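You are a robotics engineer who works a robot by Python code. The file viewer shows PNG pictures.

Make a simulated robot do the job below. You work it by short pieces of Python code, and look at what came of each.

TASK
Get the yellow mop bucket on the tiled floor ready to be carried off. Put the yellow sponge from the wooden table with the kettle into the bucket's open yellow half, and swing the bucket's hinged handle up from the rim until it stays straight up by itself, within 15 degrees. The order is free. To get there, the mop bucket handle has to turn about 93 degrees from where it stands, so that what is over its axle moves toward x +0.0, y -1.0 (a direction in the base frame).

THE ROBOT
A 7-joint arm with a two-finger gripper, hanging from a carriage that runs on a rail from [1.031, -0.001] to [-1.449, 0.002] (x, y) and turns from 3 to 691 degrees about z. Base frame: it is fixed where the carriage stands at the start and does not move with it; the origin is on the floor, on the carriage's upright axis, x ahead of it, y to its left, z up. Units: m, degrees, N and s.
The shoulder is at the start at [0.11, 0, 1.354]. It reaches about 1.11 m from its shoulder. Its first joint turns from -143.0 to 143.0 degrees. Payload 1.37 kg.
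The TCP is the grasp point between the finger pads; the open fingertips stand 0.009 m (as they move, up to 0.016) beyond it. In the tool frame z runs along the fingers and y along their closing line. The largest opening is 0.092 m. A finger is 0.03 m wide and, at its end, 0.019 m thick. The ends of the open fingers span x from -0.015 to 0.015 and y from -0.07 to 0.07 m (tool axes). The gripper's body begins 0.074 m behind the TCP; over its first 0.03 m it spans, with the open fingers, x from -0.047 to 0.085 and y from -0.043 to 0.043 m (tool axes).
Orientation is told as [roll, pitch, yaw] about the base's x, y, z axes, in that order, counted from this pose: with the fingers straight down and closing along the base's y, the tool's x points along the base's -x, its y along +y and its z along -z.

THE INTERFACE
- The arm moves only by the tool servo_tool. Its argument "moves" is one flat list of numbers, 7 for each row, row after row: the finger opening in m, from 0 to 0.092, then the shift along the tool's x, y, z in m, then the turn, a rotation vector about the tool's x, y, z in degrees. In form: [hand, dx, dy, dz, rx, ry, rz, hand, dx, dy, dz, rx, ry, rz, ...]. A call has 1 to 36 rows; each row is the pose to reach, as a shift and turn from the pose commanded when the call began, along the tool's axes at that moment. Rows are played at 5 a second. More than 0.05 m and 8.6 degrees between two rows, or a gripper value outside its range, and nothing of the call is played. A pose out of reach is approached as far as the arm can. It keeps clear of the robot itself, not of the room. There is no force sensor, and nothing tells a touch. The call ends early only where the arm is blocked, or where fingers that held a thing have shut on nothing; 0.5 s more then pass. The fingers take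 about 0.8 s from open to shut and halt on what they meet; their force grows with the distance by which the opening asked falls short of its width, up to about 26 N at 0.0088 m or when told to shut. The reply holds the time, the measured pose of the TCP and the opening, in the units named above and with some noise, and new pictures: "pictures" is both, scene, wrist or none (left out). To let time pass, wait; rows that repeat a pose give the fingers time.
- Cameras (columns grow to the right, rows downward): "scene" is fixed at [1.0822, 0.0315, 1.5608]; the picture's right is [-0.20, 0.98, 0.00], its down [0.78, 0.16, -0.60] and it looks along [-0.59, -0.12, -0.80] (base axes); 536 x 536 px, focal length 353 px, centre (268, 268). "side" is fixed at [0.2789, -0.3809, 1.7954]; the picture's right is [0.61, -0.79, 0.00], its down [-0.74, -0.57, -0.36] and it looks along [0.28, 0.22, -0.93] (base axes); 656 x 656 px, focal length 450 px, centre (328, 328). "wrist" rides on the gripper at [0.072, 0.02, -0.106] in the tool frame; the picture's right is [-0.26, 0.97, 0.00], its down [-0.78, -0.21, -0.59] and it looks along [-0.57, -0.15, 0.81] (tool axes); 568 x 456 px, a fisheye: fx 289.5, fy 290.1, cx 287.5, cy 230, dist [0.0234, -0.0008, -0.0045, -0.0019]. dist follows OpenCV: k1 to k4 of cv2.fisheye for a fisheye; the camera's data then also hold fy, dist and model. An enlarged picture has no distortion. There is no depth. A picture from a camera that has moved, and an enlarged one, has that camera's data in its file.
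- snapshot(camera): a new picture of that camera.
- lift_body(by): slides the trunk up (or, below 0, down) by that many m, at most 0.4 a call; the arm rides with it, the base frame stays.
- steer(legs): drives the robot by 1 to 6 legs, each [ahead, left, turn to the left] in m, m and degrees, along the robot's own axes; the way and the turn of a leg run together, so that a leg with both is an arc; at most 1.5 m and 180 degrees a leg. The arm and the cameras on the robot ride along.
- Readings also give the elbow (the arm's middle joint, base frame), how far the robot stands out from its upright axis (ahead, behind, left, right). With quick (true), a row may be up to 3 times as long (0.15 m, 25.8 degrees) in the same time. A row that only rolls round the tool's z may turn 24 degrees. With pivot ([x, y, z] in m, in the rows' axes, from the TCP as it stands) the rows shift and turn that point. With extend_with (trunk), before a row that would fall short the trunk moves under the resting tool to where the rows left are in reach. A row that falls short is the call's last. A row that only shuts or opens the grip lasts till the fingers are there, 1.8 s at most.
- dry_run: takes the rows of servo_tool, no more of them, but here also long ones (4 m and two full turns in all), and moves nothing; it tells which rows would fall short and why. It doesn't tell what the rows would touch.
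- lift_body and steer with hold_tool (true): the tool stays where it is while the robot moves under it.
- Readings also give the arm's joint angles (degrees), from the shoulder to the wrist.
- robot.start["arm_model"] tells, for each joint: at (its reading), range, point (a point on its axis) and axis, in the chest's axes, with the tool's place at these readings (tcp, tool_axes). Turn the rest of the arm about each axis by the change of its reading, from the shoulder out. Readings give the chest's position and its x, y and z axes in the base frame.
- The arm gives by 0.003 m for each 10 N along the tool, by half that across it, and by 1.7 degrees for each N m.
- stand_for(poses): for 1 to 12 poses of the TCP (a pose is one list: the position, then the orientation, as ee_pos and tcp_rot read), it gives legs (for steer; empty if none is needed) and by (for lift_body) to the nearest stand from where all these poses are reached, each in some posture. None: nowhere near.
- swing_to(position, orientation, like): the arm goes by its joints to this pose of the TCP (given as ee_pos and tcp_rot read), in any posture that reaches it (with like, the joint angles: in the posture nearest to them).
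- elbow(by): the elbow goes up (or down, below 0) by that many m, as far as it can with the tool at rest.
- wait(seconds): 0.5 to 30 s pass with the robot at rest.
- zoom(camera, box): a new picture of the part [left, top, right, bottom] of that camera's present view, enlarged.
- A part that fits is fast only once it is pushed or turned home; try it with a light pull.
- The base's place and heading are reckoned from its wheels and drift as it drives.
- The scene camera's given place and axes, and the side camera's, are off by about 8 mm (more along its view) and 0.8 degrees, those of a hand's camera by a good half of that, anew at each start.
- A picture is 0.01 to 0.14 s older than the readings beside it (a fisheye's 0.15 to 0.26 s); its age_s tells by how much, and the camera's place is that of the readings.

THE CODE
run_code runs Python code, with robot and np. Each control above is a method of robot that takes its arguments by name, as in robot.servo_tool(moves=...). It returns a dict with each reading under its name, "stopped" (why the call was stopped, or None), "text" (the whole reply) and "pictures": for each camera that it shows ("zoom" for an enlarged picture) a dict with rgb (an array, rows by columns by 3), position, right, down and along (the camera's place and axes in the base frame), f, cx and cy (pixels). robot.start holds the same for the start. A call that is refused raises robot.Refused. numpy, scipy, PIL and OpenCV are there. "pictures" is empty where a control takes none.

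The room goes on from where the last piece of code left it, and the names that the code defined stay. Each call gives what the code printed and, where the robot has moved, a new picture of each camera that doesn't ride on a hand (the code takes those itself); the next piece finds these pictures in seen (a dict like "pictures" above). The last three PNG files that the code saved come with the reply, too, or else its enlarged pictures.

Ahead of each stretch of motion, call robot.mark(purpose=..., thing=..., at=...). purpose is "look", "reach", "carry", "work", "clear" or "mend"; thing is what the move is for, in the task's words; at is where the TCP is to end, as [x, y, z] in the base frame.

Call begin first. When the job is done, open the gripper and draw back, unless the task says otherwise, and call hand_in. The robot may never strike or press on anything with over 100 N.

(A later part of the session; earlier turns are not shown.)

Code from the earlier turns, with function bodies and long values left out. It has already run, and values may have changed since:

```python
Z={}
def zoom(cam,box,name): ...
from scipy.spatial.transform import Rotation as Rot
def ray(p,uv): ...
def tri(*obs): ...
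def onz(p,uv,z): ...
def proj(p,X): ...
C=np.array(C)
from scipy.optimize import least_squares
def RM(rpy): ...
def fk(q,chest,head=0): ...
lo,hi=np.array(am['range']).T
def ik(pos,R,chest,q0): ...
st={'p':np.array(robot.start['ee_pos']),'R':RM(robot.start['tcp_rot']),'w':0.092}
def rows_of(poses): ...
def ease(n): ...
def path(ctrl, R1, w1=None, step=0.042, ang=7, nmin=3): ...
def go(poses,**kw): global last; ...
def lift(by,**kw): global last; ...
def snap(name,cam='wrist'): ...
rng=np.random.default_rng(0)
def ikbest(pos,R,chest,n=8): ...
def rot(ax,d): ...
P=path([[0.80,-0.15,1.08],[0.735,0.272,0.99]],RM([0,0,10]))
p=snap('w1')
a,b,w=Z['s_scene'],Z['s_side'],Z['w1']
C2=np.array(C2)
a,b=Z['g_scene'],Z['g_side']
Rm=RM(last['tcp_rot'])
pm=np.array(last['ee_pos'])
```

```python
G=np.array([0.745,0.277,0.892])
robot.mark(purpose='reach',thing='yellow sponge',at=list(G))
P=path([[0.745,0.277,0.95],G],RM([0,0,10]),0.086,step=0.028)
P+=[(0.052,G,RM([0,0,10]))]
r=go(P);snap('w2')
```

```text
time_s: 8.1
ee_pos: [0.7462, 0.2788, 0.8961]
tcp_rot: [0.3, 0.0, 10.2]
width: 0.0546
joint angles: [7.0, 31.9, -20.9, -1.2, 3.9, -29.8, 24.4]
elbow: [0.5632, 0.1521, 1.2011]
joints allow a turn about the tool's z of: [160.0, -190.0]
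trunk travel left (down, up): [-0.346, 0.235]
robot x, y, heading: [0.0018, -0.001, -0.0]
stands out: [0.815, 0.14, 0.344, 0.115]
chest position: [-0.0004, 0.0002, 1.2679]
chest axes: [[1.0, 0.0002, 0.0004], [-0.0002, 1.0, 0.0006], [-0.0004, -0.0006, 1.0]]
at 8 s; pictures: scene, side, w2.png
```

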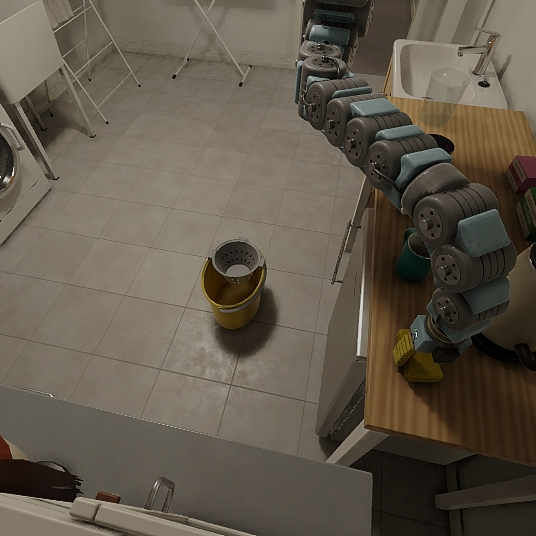

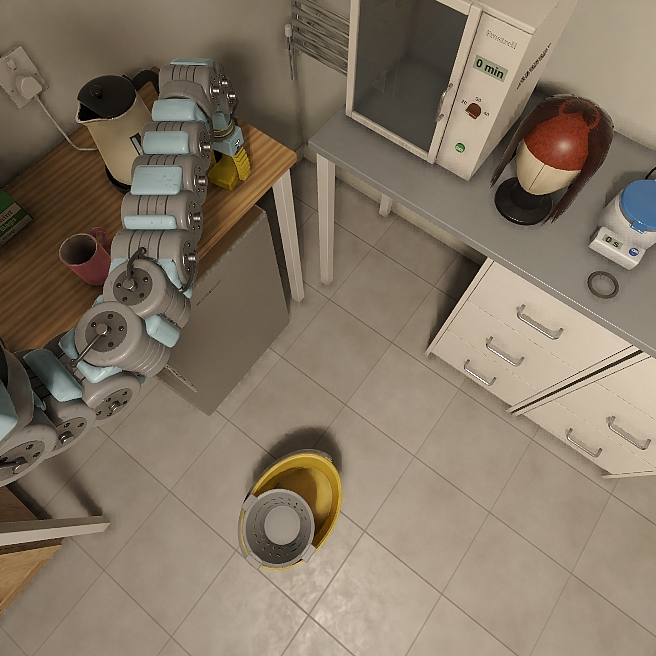

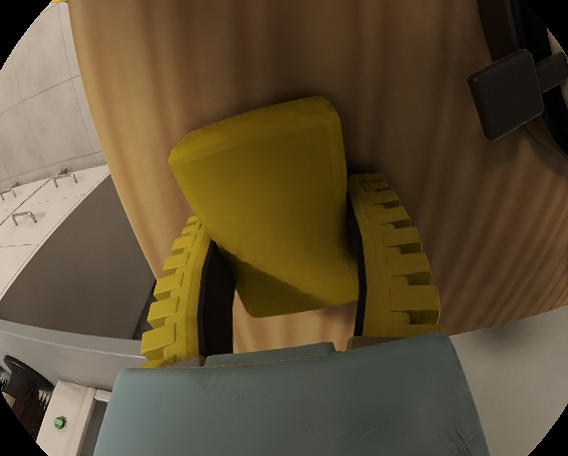

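```python
def follow(P,chest=None,q=None,show=True):
    q=np.array(last['joint angles']) if q is None else q
    chest=last['chest position'] if chest is None else chest
    for i,(w,p,R) in enumerate(P):
        q,e=ik(p,R,chest,q);pts=fk(q,chest)[2];low=pts[pts[:,2]<0.97]
        if show: print(i+1,np.round(p,3),np.round(q),round(e,2),np.round(low[low[:,1].argmax()],3) if len(low) else '')
    return q
P=path([[0.745,0.277,1.04],[0.78,0.10,1.02],[0.66,-0.30,0.88],[0.305,-0.312,0.55]],RM([0,0,0]),step=0.047)
print(len(P),robot.dry_run(moves=rows_of(P))['text'])
q=follow(P)
```

```text
29 would fall short: row 9, 10, 11, 12, 13, 14, 15, 16, 17, 18, 19, 20, 21, 22, 23, 24, 25, 26, 27, 28, 29 (row 9: joint 3, 6 at its end (1 is at the shoulder); short by 0.026 m and 0.0 degrees; another posture of the arm reaches the last pose; with extend_with the robot looks for a place from which the rows are in reach)
1 [0.745 0.276 0.906] [  8.  32. -21.  -1.   5. -30.  25.] 0.0 [0.745 0.276 0.906]
2 [0.746 0.273 0.925] [  9.  33. -22.  -1.   6. -31.  25.] 0.0 [0.746 0.273 0.925]
3 [0.747 0.264 0.946] [ 12.  34. -23.  -1.   8. -31.  25.] 0.0 [0.747 0.264 0.946]
4 [0.747 0.245 0.965] [ 16.  35. -25.  -1.  10. -32.  25.] 0.0 [0.747 0.245 0.965]
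5 [0.747 0.218 0.977] [ 22.  35. -27.  -1.  13. -32.  24.] 0.0 
6 [0.745 0.186 0.983] [ 29.  36. -30.  -0.  15. -32.  23.] 0.0 
7 [0.74  0.151 0.982] [ 36.  36. -33.   0.  17. -32.  22.] 0.0 
8 [0.733 0.114 0.977] [ 44.  36. -36.   0.  18. -32.  21.] 0.0 
9 [0.724 0.075 0.968] [ 47.  37. -36.  -1.  20. -32.  18.] 1.09 [0.732 0.076 0.968]
10 [0.712 0.037 0.955] [ 50.  37. -36.  -1.  21. -31.  14.] 2.26 [0.729 0.038 0.956]
11 [ 0.698 -0.001  0.94 ] [ 53.  37. -36.  -2.  21. -31.  10.] 3.38 [ 0.723 -0.001  0.939]
12 [ 0.681 -0.038  0.922] [ 56.  37. -36.  -3.  22. -30.   6.] 4.42 [ 0.714 -0.041  0.919]
13 [ 0.663 -0.075  0.902] [ 59.  37. -36.  -5.  22. -28.   2.] 5.34 [ 0.702 -0.08   0.896]
14 [ 0.642 -0.109  0.88 ] [ 62.  37. -36.  -6.  23. -27.  -3.] 6.09 [ 0.686 -0.118  0.869]
15 [ 0.619 -0.141  0.856] [ 64.  37. -36.  -8.  24. -25.  -8.] 6.62 [ 0.665 -0.154  0.839]
16 [ 0.595 -0.171  0.831] [ 66.  37. -36. -10.  25. -23. -13.] 6.9 [ 0.64  -0.187  0.808]
17 [ 0.569 -0.198  0.805] [ 68.  37. -36. -12.  27. -20. -18.] 6.9 [ 0.612 -0.216  0.776]
18 [ 0.543 -0.222  0.778] [ 69.  37. -36. -14.  31. -17. -25.] 6.58 [ 0.58  -0.241  0.745]
19 [ 0.516 -0.242  0.751] [ 70.  37. -36. -17.  36. -14. -33.] 5.92 [ 0.545 -0.26   0.715]
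20 [ 0.488 -0.26   0.724] [ 73.  37. -36. -17.  36. -13. -36.] 5.51 [ 0.519 -0.281  0.704]
21 [ 0.461 -0.274  0.698] [ 78.  35. -36. -17.  30. -12. -36.] 5.38 [ 0.489 -0.296  0.676]
22 [ 0.435 -0.286  0.673] [ 83.  33. -36. -17.  24. -11. -35.] 5.14 [ 0.46  -0.307  0.65 ]
23 [ 0.41  -0.294  0.649] [ 88.  32. -36. -17.  16. -10. -33.] 4.81 [ 0.432 -0.316  0.625]
24 [ 0.387 -0.301  0.627] [ 94.  30. -36. -17.   8.  -9. -30.] 4.41 [ 0.405 -0.321  0.603]
25 [ 0.365 -0.306  0.606] [ 99.  29. -36. -17.  -2.  -8. -25.] 3.96 [ 0.38  -0.324  0.584]
26 [ 0.346 -0.309  0.588] [104.  28. -36. -17. -13.  -8. -20.] 3.5 [ 0.358 -0.325  0.568]
27 [ 0.329 -0.31   0.573] [108.  27. -36. -17. -23.  -8. -15.] 3.04 [ 0.339 -0.325  0.554]
28 [ 0.316 -0.312  0.56 ] [112.  25. -36. -17. -32.  -8. -11.] 2.63 [ 0.324 -0.324  0.543]
29 [ 0.305 -0.312  0.55 ] [116.  25. -36. -17. -38.  -8.  -8.] 2.29 [ 0.312 -0.323  0.535]
at 8 s; pictures: scene, side
```

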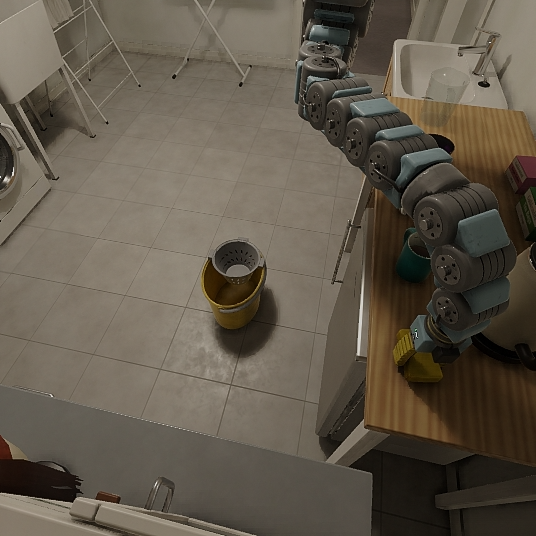

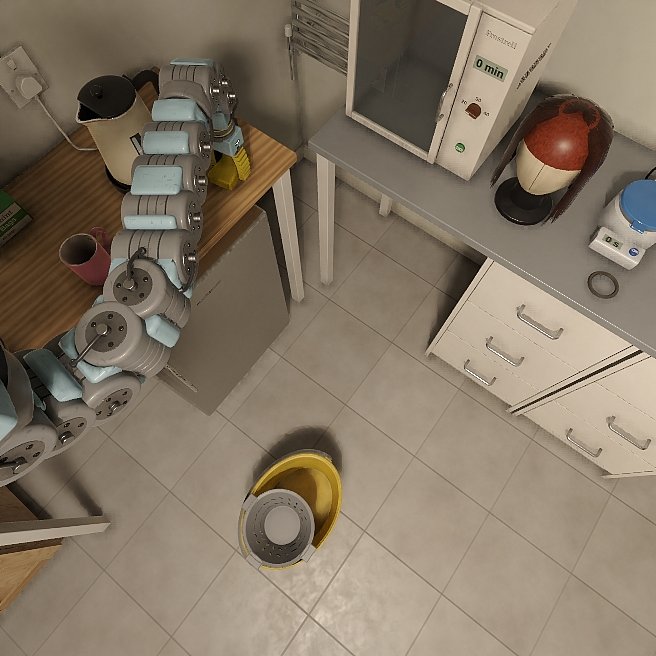

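```python
import time
keys=[([0.303,-0.312,0.40],0),([0.303,-0.312,0.24],0),([0.303,-0.312,0.35],0),([0.26,-0.2,0.37],-30),([0.22,-0.13,0.30],-58),([0.22,-0.18,0.275],-58),([0.22,-0.19,0.345],-55),([0.22,-0.242,0.396],-35),([0.22,-0.312,0.415],-10),([0.22,-0.297,0.50],-10)]
mid=(lo+hi)/2;half=(hi-lo)/2
def ikc(pos,R,chest,q0,wy=3):
    def f(q):
        p,Rq,pts=fk(q,chest)
        return np.r_[(p-pos)*100,Rot.from_matrix(Rq@R.T).as_rotvec()*30,((q-mid)/half)**2*0.05,(q-q0)*np.array([1,3,2,4,1,3,1])*5e-4]
    s=least_squares(f,np.clip(q0,lo+.01,hi-.01),bounds=(lo,hi),max_nfev=80);return s.x,np.linalg.norm(s.fun[:6])
t=time.time()
for cx,dz in [(0,-0.13),(0,-0.16),(-0.1,-0.18),(-0.15,-0.21),(-0.2,-0.24),(-0.25,-0.27),(-0.3,-0.31)]:
    print('---',cx,dz);q=np.array([55,0,0,24,0,-32,-55.])
    for pos,ro in keys:
        q,e=ikc(pos,RM([ro,0,0]),[cx,0,1.269+dz],q);pts=fk(q,[cx,0,1.269+dz])[2]
        print(pos,ro,np.round(q),round(e,2),np.round(pts[pts[:,1].argmax()],2))
print(time.time()-t)
```

```text
--- 0 -0.13
[0.303, -0.312, 0.4] 0 [ 53.  -0.   5.  25.  11. -33. -51.] 0.0 [0.11 0.   0.93]
[0.303, -0.312, 0.24] 0 [ 50.   5.   3.  10.   8. -18. -56.] 0.0 [0.11 0.   1.14]
[0.303, -0.312, 0.35] 0 [ 44.   0.  10.  21.  20. -29. -46.] 0.0 [0.11 0.   1.14]
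[0.26, -0.2, 0.37] -30 [ 27. -10.  -4.  27. -35. -22. -21.] 0.0 [0.   0.08 0.76]
[0.22, -0.13, 0.3] -58 [ -6.  -5.  -8.  13. -78. -26.  50.] 0.0 [0.17 0.1  0.52]
[0.22, -0.18, 0.275] -58 [ -3.  -3.  -4.  11. -75. -24.  55.] 0.0 [0.18 0.06 0.5 ]
[0.22, -0.19, 0.345] -55 [  7.  -8.  -6.  20. -76. -22.  29.] 0.0 [0.05 0.06 0.64]
[0.22, -0.242, 0.396] -35 [ 30. -11.   2.  29. -29. -22. -19.] 0.0 [-0.03  0.07  0.84]
[0.22, -0.312, 0.415] -10 [ 57.  -5.  13.  29.  18. -30. -47.] 0.0 [0.07 0.04 0.87]
[0.22, -0.297, 0.5] -10 [ 66.  -6.  19.  34.  32. -35. -39.] 0.0 [0.07 0.04 0.88]
--- 0 -0.16
[0.303, -0.312, 0.4] 0 [ 52.  -1.   8.  27.  17. -35. -47.] 0.0 [0.11 0.   0.9 ]
[0.303, -0.312, 0.24] 0 [ 46.   3.   6.  14.  12. -22. -53.] 0.0 [0.11 0.   1.11]
[0.303, -0.312, 0.35] 0 [ 42.  -1.  14.  23.  27. -30. -41.] 0.0 [0.11 0.   0.9 ]
[0.26, -0.2, 0.37] -30 [ 21. -10.  -2.  30. -32. -25. -19.] 0.0 [-0.02  0.06  0.74]
[0.22, -0.13, 0.3] -58 [ -7.  -6.  -9.  17. -79. -27.  43.] 0.0 [0.16 0.11 0.52]
[0.22, -0.18, 0.275] -58 [  0.  -5.  -5.  15. -77. -24.  45.] 0.0 [0.16 0.06 0.49]
[0.22, -0.19, 0.345] -55 [  9. -10.  -8.  22. -78. -22.  22.] 0.0 [0.04 0.08 0.62]
[0.22, -0.242, 0.396] -35 [ 34. -12.  -1.  31. -31. -23. -29.] 0.0 [-0.02  0.1   0.74]
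[0.22, -0.312, 0.415] -10 [ 64.  -5.   8.  31.  10. -33. -56.] 0.0 [0.05 0.05 0.78]
[0.22, -0.297, 0.5] -10 [ 71.  -5.  17.  36.  30. -38. -43.] 0.0 [0.03 0.05 0.79]
--- -0.1 -0.18
[0.303, -0.312, 0.4] 0 [ 51.   3.  -5.  25. -10. -36. -53.] 0.0 [0.01 0.   1.09]
[0.303, -0.312, 0.24] 0 [ 47.   7.  -0.  11.  -1. -22. -47.] 0.0 [0.01 0.   1.09]
[0.303, -0.312, 0.35] 0 [ 44.   3.   3.  22.   5. -32. -44.] 0.0 [0.01 0.   1.09]
[0.26, -0.2, 0.37] -30 [ 20.  -6.  -9.  28. -44. -27. -25.] 0.0 [-0.04  0.07  0.7 ]
[0.22, -0.13, 0.3] -58 [ -3.  -3.  -9.  16. -78. -27.  35.] 0.0 [0.15 0.11 0.51]
[0.22, -0.18, 0.275] -58 [  3.  -2.  -6.  14. -77. -25.  37.] 0.0 [0.16 0.06 0.49]
[0.22, -0.19, 0.345] -55 [ 10.  -6. -10.  21. -79. -24.  14.] 0.0 [0.03 0.08 0.59]
[0.22, -0.242, 0.396] -35 [ 30.  -7. -11.  29. -49. -24. -36.] 0.0 [-0.04  0.1   0.71]
[0.22, -0.312, 0.415] -10 [ 60.  -2. -16.  29. -36. -32. -75.] 0.0 [0.04 0.05 0.76]
[0.22, -0.297, 0.5] -10 [ 50.  -2. -23.  34. -53. -35. -84.] 0.0 [0.05 0.06 0.77]
--- -0.15 -0.21
[0.303, -0.312, 0.4] 0 [ 50.   5.  -9.  24. -18. -37. -52.] 0.0 [-0.04  0.    1.06]
[0.303, -0.312, 0.24] 0 [ 51.   8.  -4.  11.  -9. -23. -44.] 0.0 [-0.04  0.    1.06]
[0.303, -0.312, 0.35] 0 [ 55.   5. -11.  21. -21. -33. -52.] 0.0 [-0.04  0.    1.06]
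[0.26, -0.2, 0.37] -30 [ 25.  -4. -16.  27. -56. -26. -32.] 0.0 [-0.03  0.09  0.68]
[0.22, -0.13, 0.3] -58 [  3.  -2. -11.  16. -84. -27.  28.] 0.0 [0.14 0.11 0.5 ]
[0.22, -0.18, 0.275] -58 [  8.  -1.  -8.  15. -81. -25.  30.] 0.0 [0.15 0.07 0.48]
[0.22, -0.19, 0.345] -55 [ 13.  -4. -12.  22. -83. -24.   8.] 0.0 [-0.03  0.09  0.62]
[0.22, -0.242, 0.396] -35 [ 28.  -5. -16.  29. -57. -25. -39.] 0.0 [-0.05  0.1   0.68]
[0.22, -0.312, 0.415] -10 [ 56.  -1. -20.  29. -45. -33. -73.] 0.0 [0.01 0.04 0.74]
[0.22, -0.297, 0.5] -10 [ 46.   1. -25.  33. -61. -36. -81.] 0.0 [0.08 0.05 0.71]
--- -0.2 -0.24
[0.303, -0.312, 0.4] 0 [ 47.   7. -10.  23. -20. -37. -48.] 0.0 [-0.09  0.    1.03]
[0.303, -0.312, 0.24] 0 [ 48.  10.  -5.  10.  -9. -24. -40.] 0.0 [-0.09  0.    1.03]
[0.303, -0.312, 0.35] 0 [ 53.   7. -12.  20. -23. -33. -48.] 0.0 [-0.09  0.    1.03]
[0.26, -0.2, 0.37] -30 [ 23.  -1. -17.  26. -59. -28. -32.] 0.0 [0.01 0.08 0.61]
[0.22, -0.13, 0.3] -58 [  3.  -0. -12.  17. -83. -28.  22.] 0.0 [0.14 0.12 0.49]
[0.22, -0.18, 0.275] -58 [  9.   0.  -9.  15. -81. -26.  24.] 0.0 [0.14 0.07 0.47]
[0.22, -0.19, 0.345] -55 [ 12.  -2. -13.  21. -84. -25.   3.] 0.0 [0.01 0.09 0.56]
[0.22, -0.242, 0.396] -35 [ 26.  -3. -18.  28. -63. -26. -39.] 0.0 [-0.06  0.09  0.65]
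[0.22, -0.312, 0.415] -10 [ 53.   2. -22.  28. -51. -33. -69.] 0.0 [-0.02  0.03  0.71]
[0.22, -0.297, 0.5] -10 [ 43.   3. -26.  31. -65. -37. -76.] 0.0 [0.06 0.04 0.69]
--- -0.25 -0.27
[0.303, -0.312, 0.4] 0 [ 45.   9. -10.  21. -20. -38. -43.] 0.0 [-0.14  0.    1.  ]
[0.303, -0.312, 0.24] 0 [ 44.  13.  -5.   9.  -8. -24. -35.] 0.0 [-0.14  0.    1.  ]
[0.303, -0.312, 0.35] 0 [ 50.   9. -12.  18. -22. -34. -43.] 0.0 [-0.14  0.    1.  ]
[0.26, -0.2, 0.37] -30 [ 22.   2. -17.  25. -61. -30. -30.] 0.0 [0.   0.07 0.59]
[0.22, -0.13, 0.3] -58 [  3.   2. -12.  17. -83. -29.  18.] 0.0 [0.13 0.12 0.49]
[0.22, -0.18, 0.275] -58 [  9.   2. -10.  15. -81. -27.  19.] 0.0 [0.14 0.07 0.47]
[0.22, -0.19, 0.345] -55 [ 12.  -0. -14.  21. -84. -26.  -0.] 0.0 [0.01 0.09 0.54]
[0.22, -0.242, 0.396] -35 [ 25.  -0. -19.  27. -67. -27. -39.] 0.0 [-0.07  0.08  0.63]
[0.22, -0.312, 0.415] -10 [ 50.   4. -23.  26. -54. -34. -63.] 0.0 [-0.05  0.01  0.69]
[0.22, -0.297, 0.5] -10 [ 42.   6. -26.  30. -67. -38. -71.] 0.0 [0.03 0.02 0.68]
--- -0.3 -0.31
[0.303, -0.312, 0.4] 0 [ 43.  12. -10.  19. -18. -38. -38.] 0.0 [-0.19  0.    0.96]
[0.303, -0.312, 0.24] 0 [ 39.  16.  -4.   7.  -6. -25. -32.] 0.0 [-0.19  0.    0.96]
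[0.303, -0.312, 0.35] 0 [ 48.  12. -13.  16. -20. -34. -37.] 0.0 [-0.19  0.    0.96]
[0.26, -0.2, 0.37] -30 [ 21.   4. -17.  24. -62. -31. -30.] 0.0 [-0.    0.06  0.57]
[0.22, -0.13, 0.3] -58 [  3.   4. -12.  17. -82. -30.  13.] 0.0 [0.13 0.12 0.48]
[0.22, -0.18, 0.275] -58 [  9.   4. -11.  15. -80. -28.  14.] 0.0 [0.13 0.07 0.46]
[0.22, -0.19, 0.345] -55 [ 12.   2. -15.  21. -84. -28.  -4.] 0.0 [0.   0.09 0.52]
[0.22, -0.242, 0.396] -35 [ 24.   3. -20.  26. -71. -29. -39.] 0.0 [-0.02  0.07  0.57]
[0.22, -0.312, 0.415] -10 [ 48.   7. -23.  25. -55. -36. -58.] 0.0 [-0.19  0.    0.96]
[0.22, -0.297, 0.5] -10 [ 43.   9. -27.  27. -69. -39. -65.] 0.0 [-0.19  0.    0.96]
4.118942737579346
at 8 s; pictures: none, as the robot has not moved
```

```python
robot.mark(purpose='carry',thing='yellow sponge',at=[0.303,-0.312,0.245])
P=path([[0.745,0.277,0.99],[0.775,0.17,0.985],[0.775,0.03,0.945]],RM([0,0,5]),step=0.045)
d=robot.dry_run(moves=rows_of(P))['text'];print(len(P),d)
qT,e=ikc([0.303,-0.312,0.50],RM([0,0,0]),[0,0,1.269],np.array([50,0,0,24,0,-32,-51.]));print(qT,e)
if 'every row' in d:
    r=go(P);snap('w3')
    q0=np.array(r['joint angles'])
    for t in np.linspace(0,1,9):
        p,R,pts=fk(q0+(qT-q0)*t,r['chest position']);print(p,R[:,2],pts[:,1].max())
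```

```text
9 every row is in reach
[ 51.8975   0.0369   5.1724  23.1335  10.3555 -30.8678 -51.4422] 7.242849998300684e-05
time_s: 10.4
ee_pos: [0.7755, 0.0288, 0.9445]
tcp_rot: [0.1, 0.1, 4.9]
width: 0.054
joint angles: [41.1, 32.3, -29.2, 1.3, 6.1, -33.0, 13.0]
elbow: [0.5598, -0.0406, 1.2236]
joints allow a turn about the tool's z of: [160.0, -180.0]
trunk travel left (down, up): [-0.346, 0.235]
robot x, y, heading: [0.0018, -0.001, -0.0]
stands out: [0.84, 0.14, 0.109, 0.195]
chest position: [-0.0008, -0.0004, 1.2679]
chest axes: [[1.0, 0.0, 0.0], [0.0, 1.0, -0.0001], [0.0, 0.0001, 1.0]]
[0.7736 0.03   0.9441] [-0.0045  0.0014 -1.    ] 0.029994400795022996
[ 0.7985 -0.009   0.9149] [ 0.0543  0.191  -0.9801] -0.0004
[ 0.8049 -0.0707  0.8663] [ 0.1316  0.3062 -0.9428] -0.0004
[ 0.7831 -0.1429  0.7989] [ 0.2053  0.346  -0.9155] -0.0004
[ 0.7285 -0.2125  0.7197] [ 0.2516  0.3231 -0.9123] -0.0004
[ 0.6429 -0.2686  0.6401] [ 0.253   0.2584 -0.9323] -0.0004
[ 0.5345 -0.3047  0.5719] [ 0.2042  0.1731 -0.9635] -0.0004
[ 0.4163 -0.3188  0.5239] [ 0.1134  0.0837 -0.99  ] -0.0004
[ 0.3022 -0.3124  0.4989] [ 0. -0. -1.] -0.0004
at 10 s; pictures: scene, side, w3.png
```

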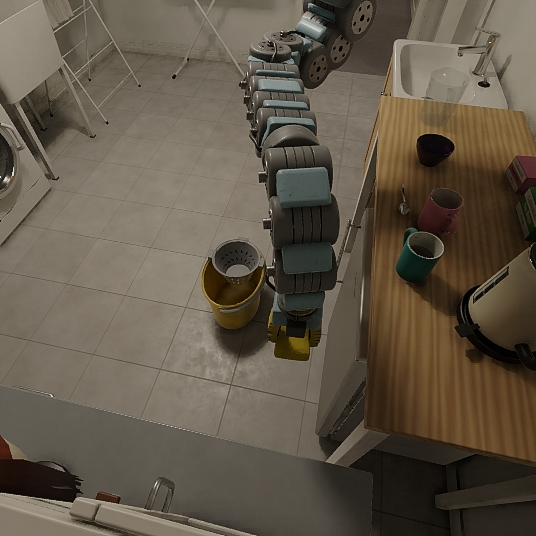

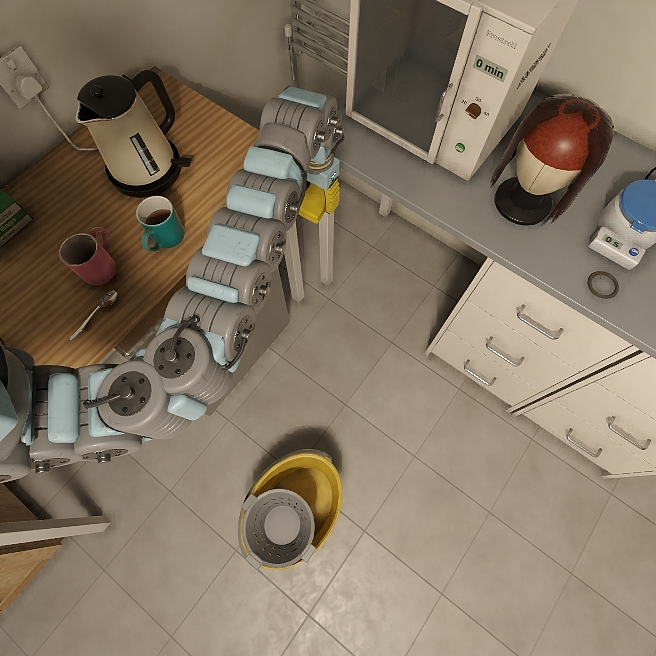

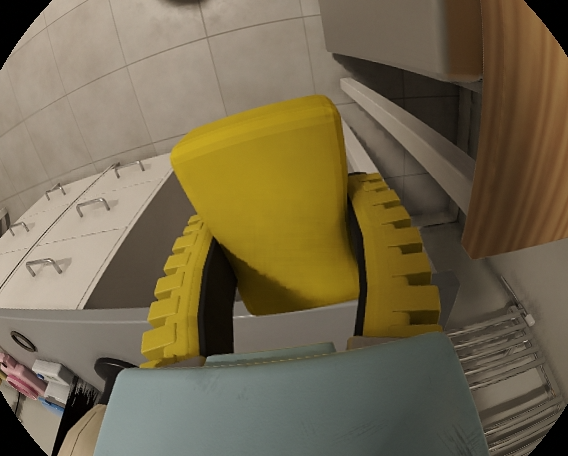

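```python
try:
    r=robot.swing_to(position=[0.305,-0.310,0.50],orientation=[0,0,0],like=[float(x) for x in qT]);last=r;print(r['text'])
    st['p']=np.array([0.305,-0.310,0.50]);st['R']=RM([0,0,0])
    snap('w4')
    zoom('wrist',[120,0,440,240],'w4z')
except robot.Refused as e: print(e)
```

```text
time_s: 17.1
ee_pos: [0.3044, -0.3095, 0.5004]
tcp_rot: [-0.1, 0.2, -0.1]
width: 0.054
joint angles: [50.0, -0.1, 6.1, 23.2, 12.0, -30.8, -49.3]
elbow: [0.1634, -0.1366, 0.8003]
trunk travel left (down, up): [-0.346, 0.235]
robot x, y, heading: [0.0018, -0.001, -0.0]
stands out: [0.374, 0.14, 0.109, 0.378]
chest position: [0.0005, -0.001, 1.2692]
chest axes: [[1.0, 0.0, 0.0], [0.0, 1.0, 0.0], [0.0, 0.0, 1.0]]
w4z (568, 568, 3) {'position': array([ 0.2333, -0.2902,  0.6054]), 'right': array([ 0.2646,  0.9644, -0.005 ]), 'down': array([ 0.7819, -0.2115,  0.5864]), 'along': array([ 0.5645, -0.159 , -0.81  ]), 'f': 353.6, 'cx': 301.4, 'cy': 483.6, 'age_s': 0.168}
at 17 s; pictures: scene, side, w4.png, w4z.png
```

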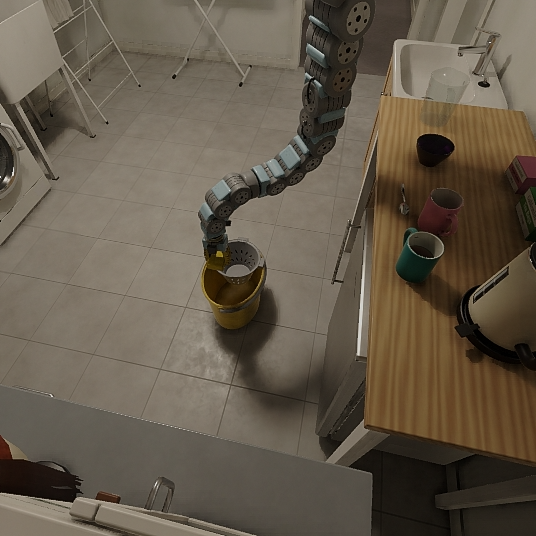

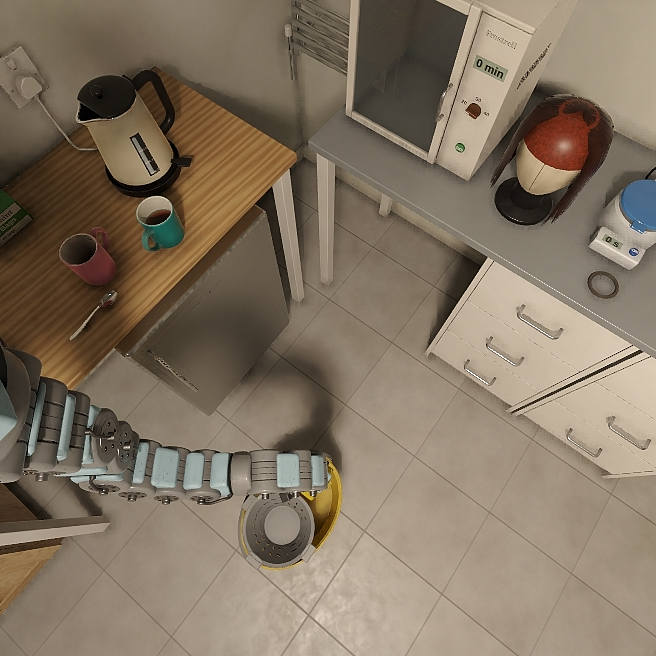

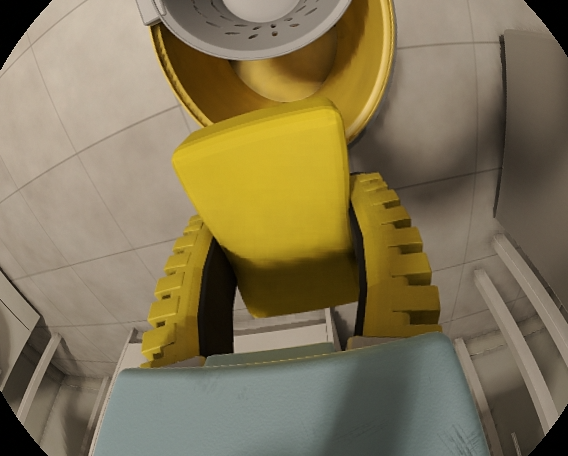

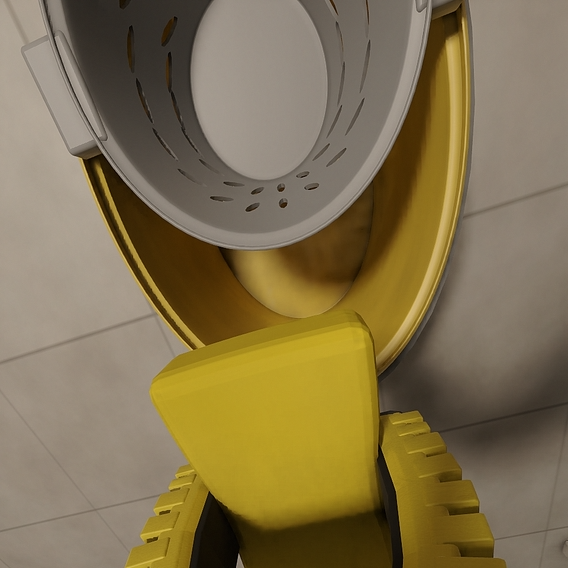

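```python
a,b,w=Z['b_scene'],Z['b_side'],Z['w4z']
print('tab-y +x outer',tri((a,(131,137)),(b,(441,508)),(w,(72,155))),tri((a,(131,137)),(b,(441,508))),onz(w,(72,155),0.31))
print('tab-y -x outer',tri((a,(146,99)),(b,(395,574)),(w,(22,50))),tri((a,(146,99)),(b,(395,574))),onz(w,(22,50),0.31))
for uv in [(180,226),(255,249),(320,232),(380,165)]: print('basket edge',onz(w,uv,0.31))
r=lift(-0.13)
snap('w5');zoom('wrist',[320,0,500,200],'w5z');zoom('scene',[185,230,285,335],'b2_scene')
```

```text
tab-y +x outer (array([ 0.1525, -0.4333,  0.3052]), [0.0095, 0.0036, 0.0127]) (array([ 0.1525, -0.4371,  0.3164]), [0.0009, 0.0009]) [ 0.1604 -0.4187  0.31  ]
tab-y -x outer (array([ 0.1046, -0.4347,  0.3004]), [0.0103, 0.0027, 0.0126]) (array([ 0.1055, -0.4378,  0.314 ]), [0.0013, 0.0013]) [ 0.1164 -0.4184  0.31  ]
basket edge [ 0.2104 -0.3705  0.31  ]
basket edge [ 0.236 -0.326  0.31 ]
basket edge [ 0.2386 -0.28    0.31  ]
basket edge [ 0.2154 -0.236   0.31  ]
time_s: 19.3
ee_pos: [0.3049, -0.3093, 0.3703]
tcp_rot: [-0.1, 0.3, -0.1]
width: 0.054
joint angles: [50.2, 0.0, 6.0, 23.1, 11.6, -30.9, -49.5]
elbow: [0.1629, -0.1339, 0.6656]
trunk travel left (down, up): [-0.216, 0.365]
robot x, y, heading: [0.0018, -0.001, -0.0]
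stands out: [0.374, 0.14, 0.109, 0.378]
chest position: [0.0004, 0.0007, 1.1382]
chest axes: [[1.0, 0.0, 0.0001], [0.0, 1.0, -0.0001], [-0.0001, 0.0001, 1.0]]
w5z (568, 568, 3) {'position': array([ 0.2343, -0.2912,  0.4777]), 'right': array([ 0.2651,  0.9642, -0.0038]), 'down': array([ 0.7809, -0.2124,  0.5876]), 'along': array([ 0.5657, -0.1588, -0.8092]), 'f': 467.1, 'cx': -28.1, 'cy': 616.4, 'age_s': 0.176}
b2_scene (536, 536, 3) {'position': array([1.0822, 0.0315, 1.5608]), 'right': array([-0.2029,  0.9792,  0.    ]), 'down': array([ 0.7808,  0.1618, -0.6035]), 'along': array([-0.5909, -0.1224, -0.7974]), 'f': 1801.5, 'cx': 436.5, 'cy': 194.0, 'age_s': 0.104}
at 19 s; pictures: scene, side, w5.png, w5z.png, b2_scene.png
```

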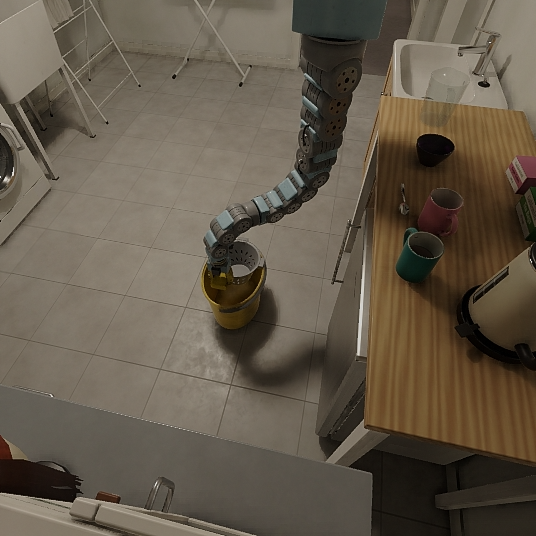

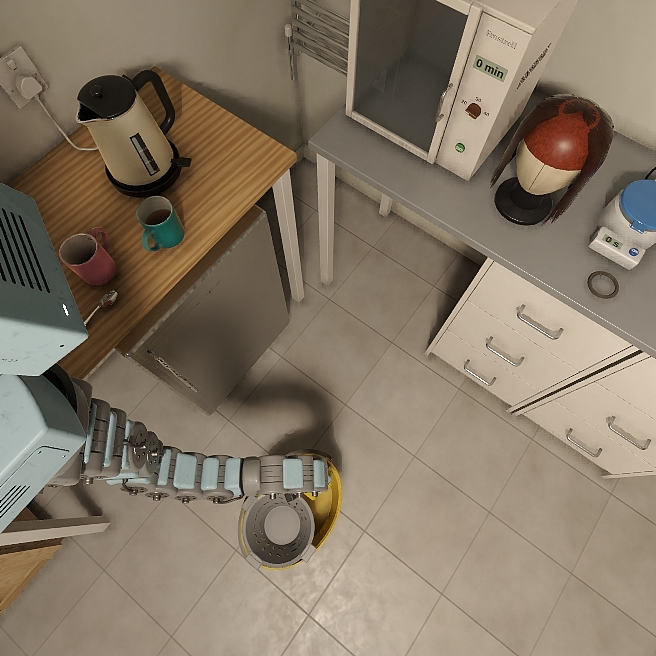

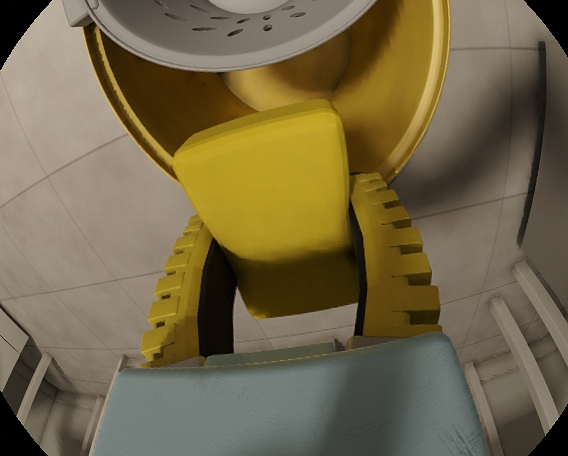

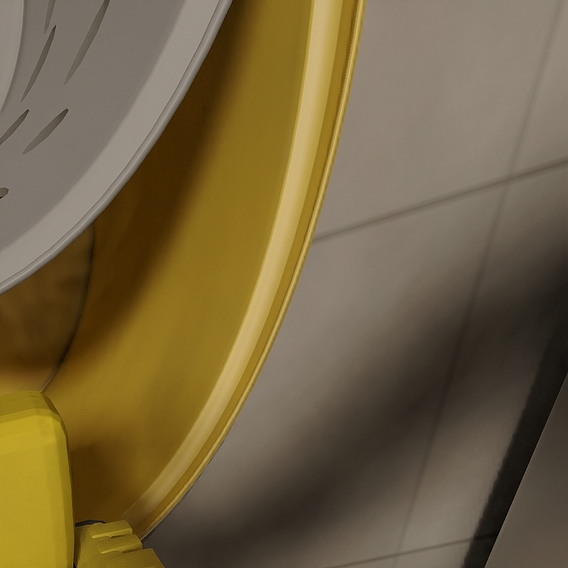

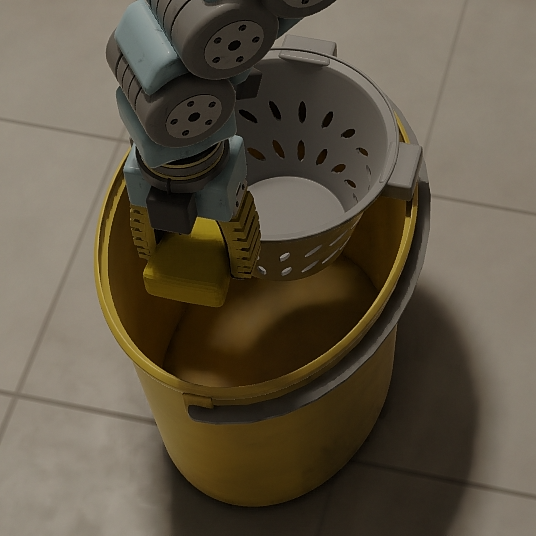

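```python
w4,w5,a=Z['w4z'],Z['w5'],Z['b2_scene']
print('tab corner',tri((w4,(72,155)),(w5,(70,26))))
print('hole1',tri((w4,(283,203)),(w5,(268,28))))
print('hole2',tri((w4,(253,207)),(w5,(235,32))))
print('hole3',tri((w4,(311,187)),(w5,(299,15))))
# sponge corners in hand
zt=last['ee_pos'][2]+0.012
sp=[onz(w5,uv,zt) for uv in [(174,157),(338,110),(360,298),(254,316)]];print(np.array(sp),np.mean(sp,0))
print('scene proj',proj(a,np.array(sp)))
print('scene sees',onz(a,(146,276),zt),onz(a,(225,291),zt))
zoom('wrist',[50,0,400,200],'w5y')
zoom('scene',[200,250,260,310],'b3_scene')
```

```text
tab corner (array([ 0.1558, -0.4281,  0.2892]), [0.0006, 0.0006])
hole1 (array([ 0.2095, -0.3052,  0.1628]), [0.0008, 0.0008])
hole2 (array([ 0.2098, -0.3274,  0.2353]), [0.001, 0.001])
hole3 (array([ 0.2077, -0.2755,  0.1992]), [0.001, 0.001])
[[ 0.2583 -0.3413  0.3823]
 [ 0.2584 -0.281   0.3823]
 [ 0.3522 -0.2855  0.3823]
 [ 0.3516 -0.3426  0.3823]] [ 0.3051 -0.3126  0.3823]
scene proj [[194.3978 203.3335]
 [265.7455 215.4617]
 [229.1863 308.955 ]
 [159.2637 295.9657]]
scene sees [ 0.3355 -0.3584  0.3823] [ 0.3366 -0.2932  0.3823]
w5y (568, 568, 3) {'position': array([ 0.2343, -0.2912,  0.4777]), 'right': array([ 0.2651,  0.9642, -0.0038]), 'down': array([ 0.7809, -0.2124,  0.5876]), 'along': array([ 0.5657, -0.1588, -0.8092]), 'f': 213.0, 'cx': 456.6, 'cy': 456.6, 'age_s': 0.176}
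b3_scene (536, 536, 3) {'position': array([1.0822, 0.0315, 1.5608]), 'right': array([-0.2029,  0.9792,  0.    ]), 'down': array([ 0.7808,  0.1618, -0.6035]), 'along': array([-0.5909, -0.1224, -0.7974]), 'f': 3152.6, 'cx': 607.5, 'cy': 160.8, 'age_s': 0.104}
at 19 s; pictures: w5y.png, b3_scene.png
```

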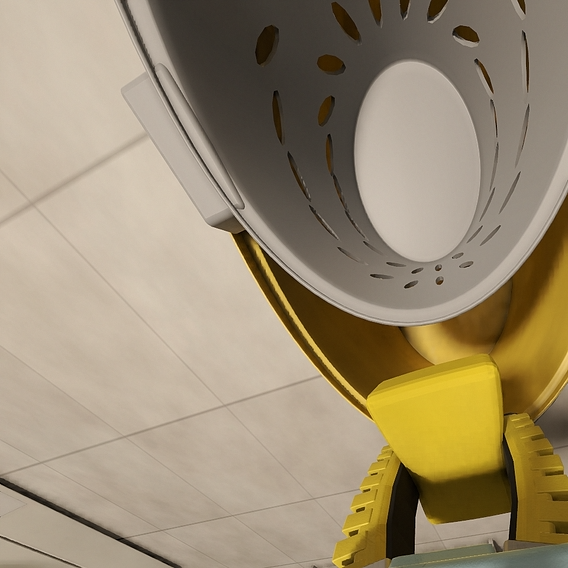

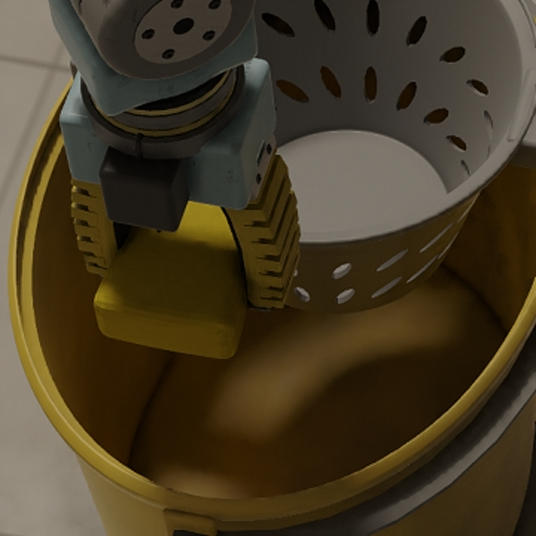

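```python
def shifted(p,du,dv):
    q=dict(p);q['cx']=p['cx']+du;q['cy']=p['cy']+dv;return q
ac=shifted(Z['b_scene'],-10,-18)
w5y=Z['w5y']
T1=tri((ac,(131,137)),(w4,(70,150)),(w5y,(207,223)));T2=tri((ac,(146,99)),(w4,(22,50)),(w5y,(121,90)))
print(T1,T2, tri((w4,(70,150)),(w5y,(207,223))),tri((w4,(22,50)),(w5y,(121,90))))
b=Z['b_side'];dd=np.array([(441,508),(395,574)])-proj(b,np.array([T1[0],T2[0]]));print(dd)
bc=shifted(b,*dd.mean(0))
print('hinge +x',tri((ac,(198,399)),(bc,(497,92))))
print('handle end',tri((ac,(189,410)),(bc,(510,85))))
print('tab -y',tri((ac,(150,120)),(bc,(408,533))))
print('tab +y',tri((ac,(405,165)),(bc,(125,288))))
print('tab -x',tri((ac,(309,45)),(bc,(145,570))))
for z in (0.27,0.28,0.29):
    print(z,'inner rim +x',onz(ac,(205,386),z),onz(bc,(480,108),z),'basket edge',onz(ac,(262,243),z+.015),onz(bc,(375,272),z+.015),onz(w5,(250,68),z+.015))
    print('   rim outer +y',[onz(Z['w5z'],uv,z-0.01) for uv in [(367,0),(343,130),(313,243),(270,355)]])
    print('   rim outer -y',[onz(w5,uv,z-0.01) for uv in [(84,30),(92,65),(115,115),(150,160)]])
```

```text
(array([ 0.1534, -0.4299,  0.2891]), [0.0034, 0.0023, 0.0025]) (array([ 0.1061, -0.431 ,  0.286 ]), [0.0034, 0.0021, 0.0016]) (array([ 0.1538, -0.4292,  0.2872]), [0.0017, 0.0017]) (array([ 0.1076, -0.4291,  0.2863]), [0.0007, 0.0007])
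[[ 5.5647 12.4232]
 [ 3.7862 13.1084]]
hinge +x (array([ 0.3841, -0.3022,  0.2644]), [0.0035, 0.0035])
handle end (array([ 0.3939, -0.3068,  0.2616]), [0.004, 0.004])
tab -y (array([ 0.1293, -0.4221,  0.2901]), [0.0004, 0.0004])
tab +y (array([ 0.1298, -0.1831,  0.2883]), [0.0023, 0.0023])
tab -x (array([ 0.0097, -0.3029,  0.2872]), [0.0003, 0.0003])
0.27 inner rim +x [ 0.3757 -0.3016  0.27  ] [ 0.3664 -0.2966  0.27  ] basket edge [ 0.2367 -0.2887  0.285 ] [ 0.2387 -0.3067  0.285 ] [ 0.241  -0.3184  0.285 ]
   rim outer +y [array([ 0.2013, -0.1627,  0.26  ]), array([ 0.2287, -0.1646,  0.26  ]), array([ 0.2572, -0.1697,  0.26  ]), array([ 0.2912, -0.1814,  0.26  ])]
   rim outer -y [array([ 0.1558, -0.4376,  0.26  ]), array([ 0.1872, -0.4423,  0.26  ]), array([ 0.2356, -0.4407,  0.26  ]), array([ 0.2841, -0.4281,  0.26  ])]
0.28 inner rim +x [ 0.3812 -0.299   0.28  ] [ 0.3658 -0.2971  0.28  ] basket edge [ 0.2433 -0.2862  0.295 ] [ 0.239  -0.3072  0.295 ] [ 0.2406 -0.317   0.295 ]
   rim outer +y [array([ 0.2028, -0.1686,  0.27  ]), array([ 0.2289, -0.1704,  0.27  ]), array([ 0.2562, -0.1753,  0.27  ]), array([ 0.2885, -0.1864,  0.27  ])]
   rim outer -y [array([ 0.1594, -0.4309,  0.27  ]), array([ 0.1894, -0.4354,  0.27  ]), array([ 0.2355, -0.4339,  0.27  ]), array([ 0.2819, -0.4218,  0.27  ])]
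0.29 inner rim +x [ 0.3867 -0.2964  0.29  ] [ 0.3652 -0.2977  0.29  ] basket edge [ 0.2499 -0.2837  0.305 ] [ 0.2393 -0.3077  0.305 ] [ 0.2403 -0.3156  0.305 ]
   rim outer +y [array([ 0.2043, -0.1745,  0.28  ]), array([ 0.2292, -0.1762,  0.28  ]), array([ 0.2551, -0.1809,  0.28  ]), array([ 0.2859, -0.1915,  0.28  ])]
   rim outer -y [array([ 0.1631, -0.4242,  0.28  ]), array([ 0.1916, -0.4285,  0.28  ]), array([ 0.2355, -0.427 ,  0.28  ]), array([ 0.2796, -0.4155,  0.28  ])]
at 19 s; pictures: none, as the robot has not moved
```

```python
st['R']=RM([0,0,0])
for z in (0.22,0.228,0.235):
    P=path([[0.303,-0.301,0.35],[0.303,-0.301,0.32],[0.302,-0.301,z]],RM([0,0,0]),step=0.03)
    d=robot.dry_run(moves=rows_of(P))['text'];print(z,len(P),d)
    if 'every row' in d: break
follow(P)
if 'every row' in d:
    robot.mark(purpose='carry',thing='yellow sponge',at=[0.302,-0.301,z])
    r=go(P);snap('w6');zoom('scene',[185,230,285,335],'b4_scene')
```

```text
0.22 7 every row is in reach
1 [ 0.304 -0.306  0.358] [ 50.  -0.   6.  22.  12. -30. -50.] 0.0 [0.11  0.001 0.934]
2 [ 0.303 -0.303  0.337] [ 49.   0.   5.  21.  11. -28. -51.] 0.0 [ 0.112 -0.001  0.934]
3 [ 0.303 -0.302  0.31 ] [ 49.   1.   5.  19.  10. -26. -51.] 0.0 [ 0.115 -0.005  0.934]
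4 [ 0.303 -0.301  0.281] [ 49.   2.   4.  16.   9. -24. -53.] 0.0 [ 0.121 -0.011  0.934]
5 [ 0.302 -0.301  0.255] [ 49.   4.   4.  13.   8. -21. -54.] 0.0 [ 0.127 -0.019  0.935]
6 [ 0.302 -0.301  0.233] [ 49.   5.   3.  10.   8. -18. -56.] 0.0 [ 0.134 -0.027  0.938]
7 [ 0.302 -0.301  0.22 ] [ 50.   7.   3.   7.   7. -16. -57.] 0.0 [ 0.14  -0.035  0.94 ]
time_s: 21.1
ee_pos: [0.3016, -0.3007, 0.2199]
tcp_rot: [0.0, -0.1, 0.0]
width: 0.054
joint angles: [45.2, 6.7, 4.6, 6.5, 11.8, -15.6, -56.3]
elbow: [0.2191, -0.1786, 0.6458]
joints allow a turn about the tool's z of: [230.0, -110.0]
trunk travel left (down, up): [-0.216, 0.365]
robot x, y, heading: [0.0018, -0.001, -0.0]
stands out: [0.366, 0.14, 0.109, 0.368]
chest position: [0.0003, 0.0009, 1.1382]
chest axes: [[1.0, 0.0, 0.0], [0.0, 1.0, 0.0001], [0.0, -0.0001, 1.0]]
b4_scene (536, 536, 3) {'position': array([1.0822, 0.0315, 1.5608]), 'right': array([-0.2029,  0.9792,  0.    ]), 'down': array([ 0.7808,  0.1618, -0.6035]), 'along': array([-0.5909, -0.1224, -0.7974]), 'f': 1801.5, 'cx': 436.5, 'cy': 194.0, 'age_s': 0.068}
at 21 s; pictures: scene, side, w6.png, b4_scene.png
```

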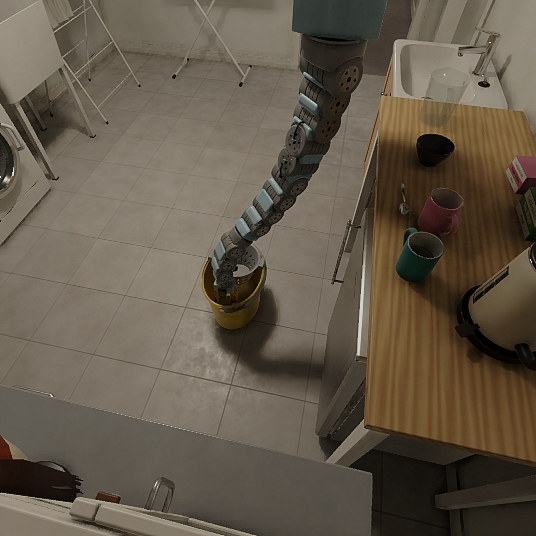

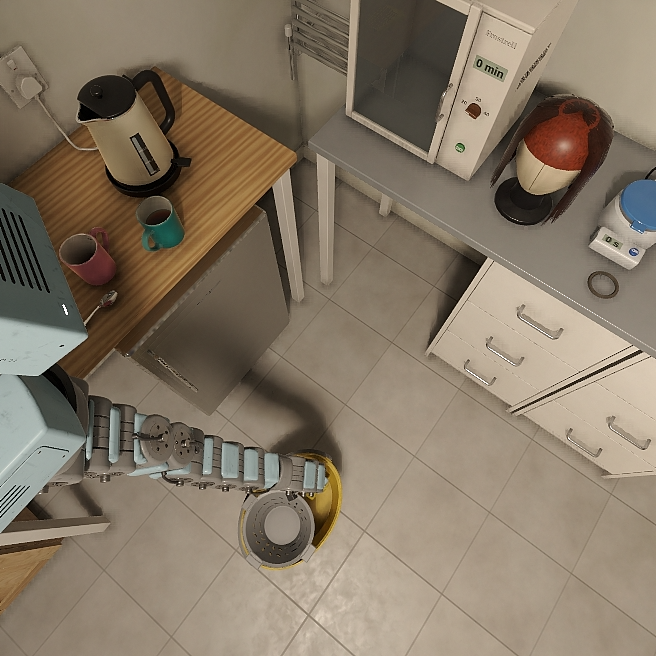

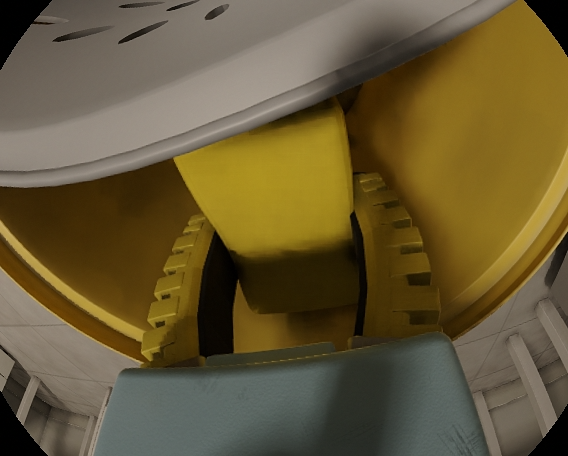

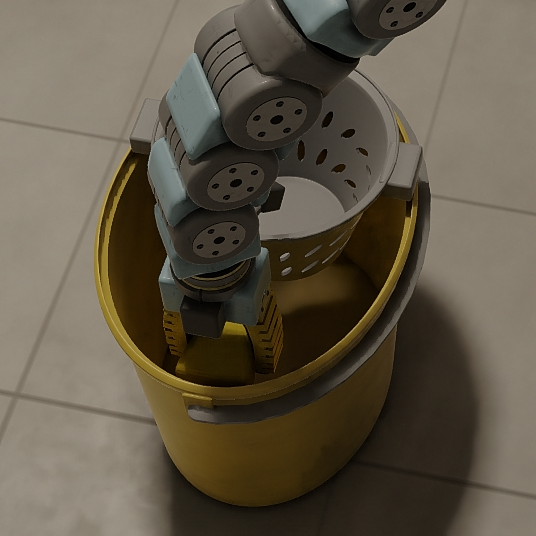

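```python
def clear(pts):
    Q=np.concatenate([np.linspace(pts[i],pts[i+1],4) for i in range(len(pts)-1)])
    def box(lo_,hi_): return np.linalg.norm(np.maximum(np.maximum(np.array(lo_)-Q,Q-np.array(hi_)),0),axis=1).min()
    return np.round([box([0.235,0.155,0],[0.74,0.7,0.8]),box([0.27,0.112,0.43],[0.295,0.16,0.72]),box([-0.33,0.17,0.78],[0.89,0.8,0.875])],3)
def follow(P,chest=None,q=None):
    q=np.array(last['joint angles']) if q is None else q
    chest=last['chest position'] if chest is None else chest
    for i,(w,p,R) in enumerate(P):
        q,e=ik(p,R,chest,q);print(i+1,round(w,3),np.round(p,3),np.round(q),round(e,2),clear(fk(q,chest)[2]))
    return q
p0=st['p'].copy()
B=path([[0.302,-0.301,0.40],[0.285,-0.27,0.37],[0.22,-0.15,0.37],[0.21,-0.138,0.30]],RM([-48,0,0]),step=0.032)
n=len(B);P=[(0.074,p0,RM([0,0,0])),(0.074,p0,RM([0,0,0]))]
k0=[i for i,b_ in enumerate(B) if b_[1][2]>0.30][0]
for i,(w,p,R) in enumerate(B):
    t=np.clip((i-k0+1)/(n-k0),0,1);t=0.6*t+0.4*(3*t*t-2*t**3)
    P.append((0.074+(0.054-0.074)*t,p,RM([-48*t,0,0])))
print(robot.dry_run(moves=rows_of(P))['text']);q=follow(P)
sol=[]
for i in range(40):
    qq,e=ik(P[-1][1],P[-1][2],last['chest position'],mid+half*rng.uniform(-.8,.8,7))
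    if e<0.05: sol.append((clear(fk(qq,last['chest position'])[2]).min(),np.round(qq)))
sol.sort(key=lambda t:t[0]);print(sol[:4])
```

```text
every row is in reach
1 0.074 [ 0.302 -0.301  0.22 ] [ 45.   7.   5.   7.  12. -16. -56.] 0.0 [0.235 0.234 0.212]
2 0.074 [ 0.302 -0.301  0.22 ] [ 45.   7.   5.   7.  12. -16. -56.] 0.0 [0.235 0.234 0.212]
3 0.074 [ 0.302 -0.301  0.231] [ 44.   5.   5.   9.  13. -18. -55.] 0.0 [0.229 0.229 0.205]
4 0.074 [ 0.302 -0.301  0.248] [ 44.   4.   6.  12.  13. -20. -53.] 0.0 [0.223 0.226 0.197]
5 0.074 [ 0.301 -0.3    0.269] [ 43.   3.   7.  14.  14. -22. -51.] 0.0 [0.22  0.227 0.189]
6 0.074 [ 0.3   -0.297  0.294] [ 44.   1.   7.  17.  15. -25. -49.] 0.0 [0.219 0.23  0.182]
7 0.073 [ 0.297 -0.292  0.321] [ 43.  -1.   8.  21.  13. -26. -45.] 0.0 [0.217 0.235 0.169]
8 0.071 [ 0.29  -0.279  0.347] [ 42.  -3.   8.  24.  10. -27. -40.] 0.0 [0.219 0.244 0.154]
9 0.069 [ 0.278 -0.257  0.361] [ 40.  -6.   7.  26.   3. -27. -35.] 0.0 [0.227 0.241 0.138]
10 0.066 [ 0.263 -0.23   0.364] [ 35.  -8.   6.  28.  -6. -26. -28.] 0.0 [0.237 0.218 0.124]
11 0.064 [ 0.249 -0.205  0.359] [ 27. -10.   3.  28. -18. -24. -20.] 0.0 [0.211 0.188 0.118]
12 0.062 [ 0.236 -0.182  0.35 ] [ 19. -10.  -1.  27. -32. -23. -10.] 0.0 [0.18  0.161 0.115]
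13 0.059 [ 0.225 -0.163  0.338] [ 13. -11.  -5.  25. -47. -21.   1.] 0.0 [0.153 0.135 0.11 ]
14 0.057 [ 0.217 -0.149  0.324] [  9. -10.  -7.  23. -59. -21.  14.] 0.0 [0.133 0.115 0.111]
15 0.055 [ 0.212 -0.141  0.311] [  6.  -9.  -7.  20. -68. -21.  25.] 0.0 [0.118 0.104 0.116]
16 0.054 [ 0.21  -0.138  0.3  ] [  4.  -8.  -8.  18. -73. -22.  34.] 0.0 [0.108 0.098 0.122]
[(np.float64(0.0), array([111., -13.,  -6.,  17., 134.,  -7., 108.])), (np.float64(0.0), array([-82.,  13.,   8., -17., -17.,  -6.,  85.])), (np.float64(0.0), array([ -97.,   12.,    9.,  -17., -160.,    7., -123.])), (np.float64(0.0), array([  94.,  -13.,   -8.,   17.,   -7.,    6., -103.]))]
at 21 s; pictures: scene, side
```

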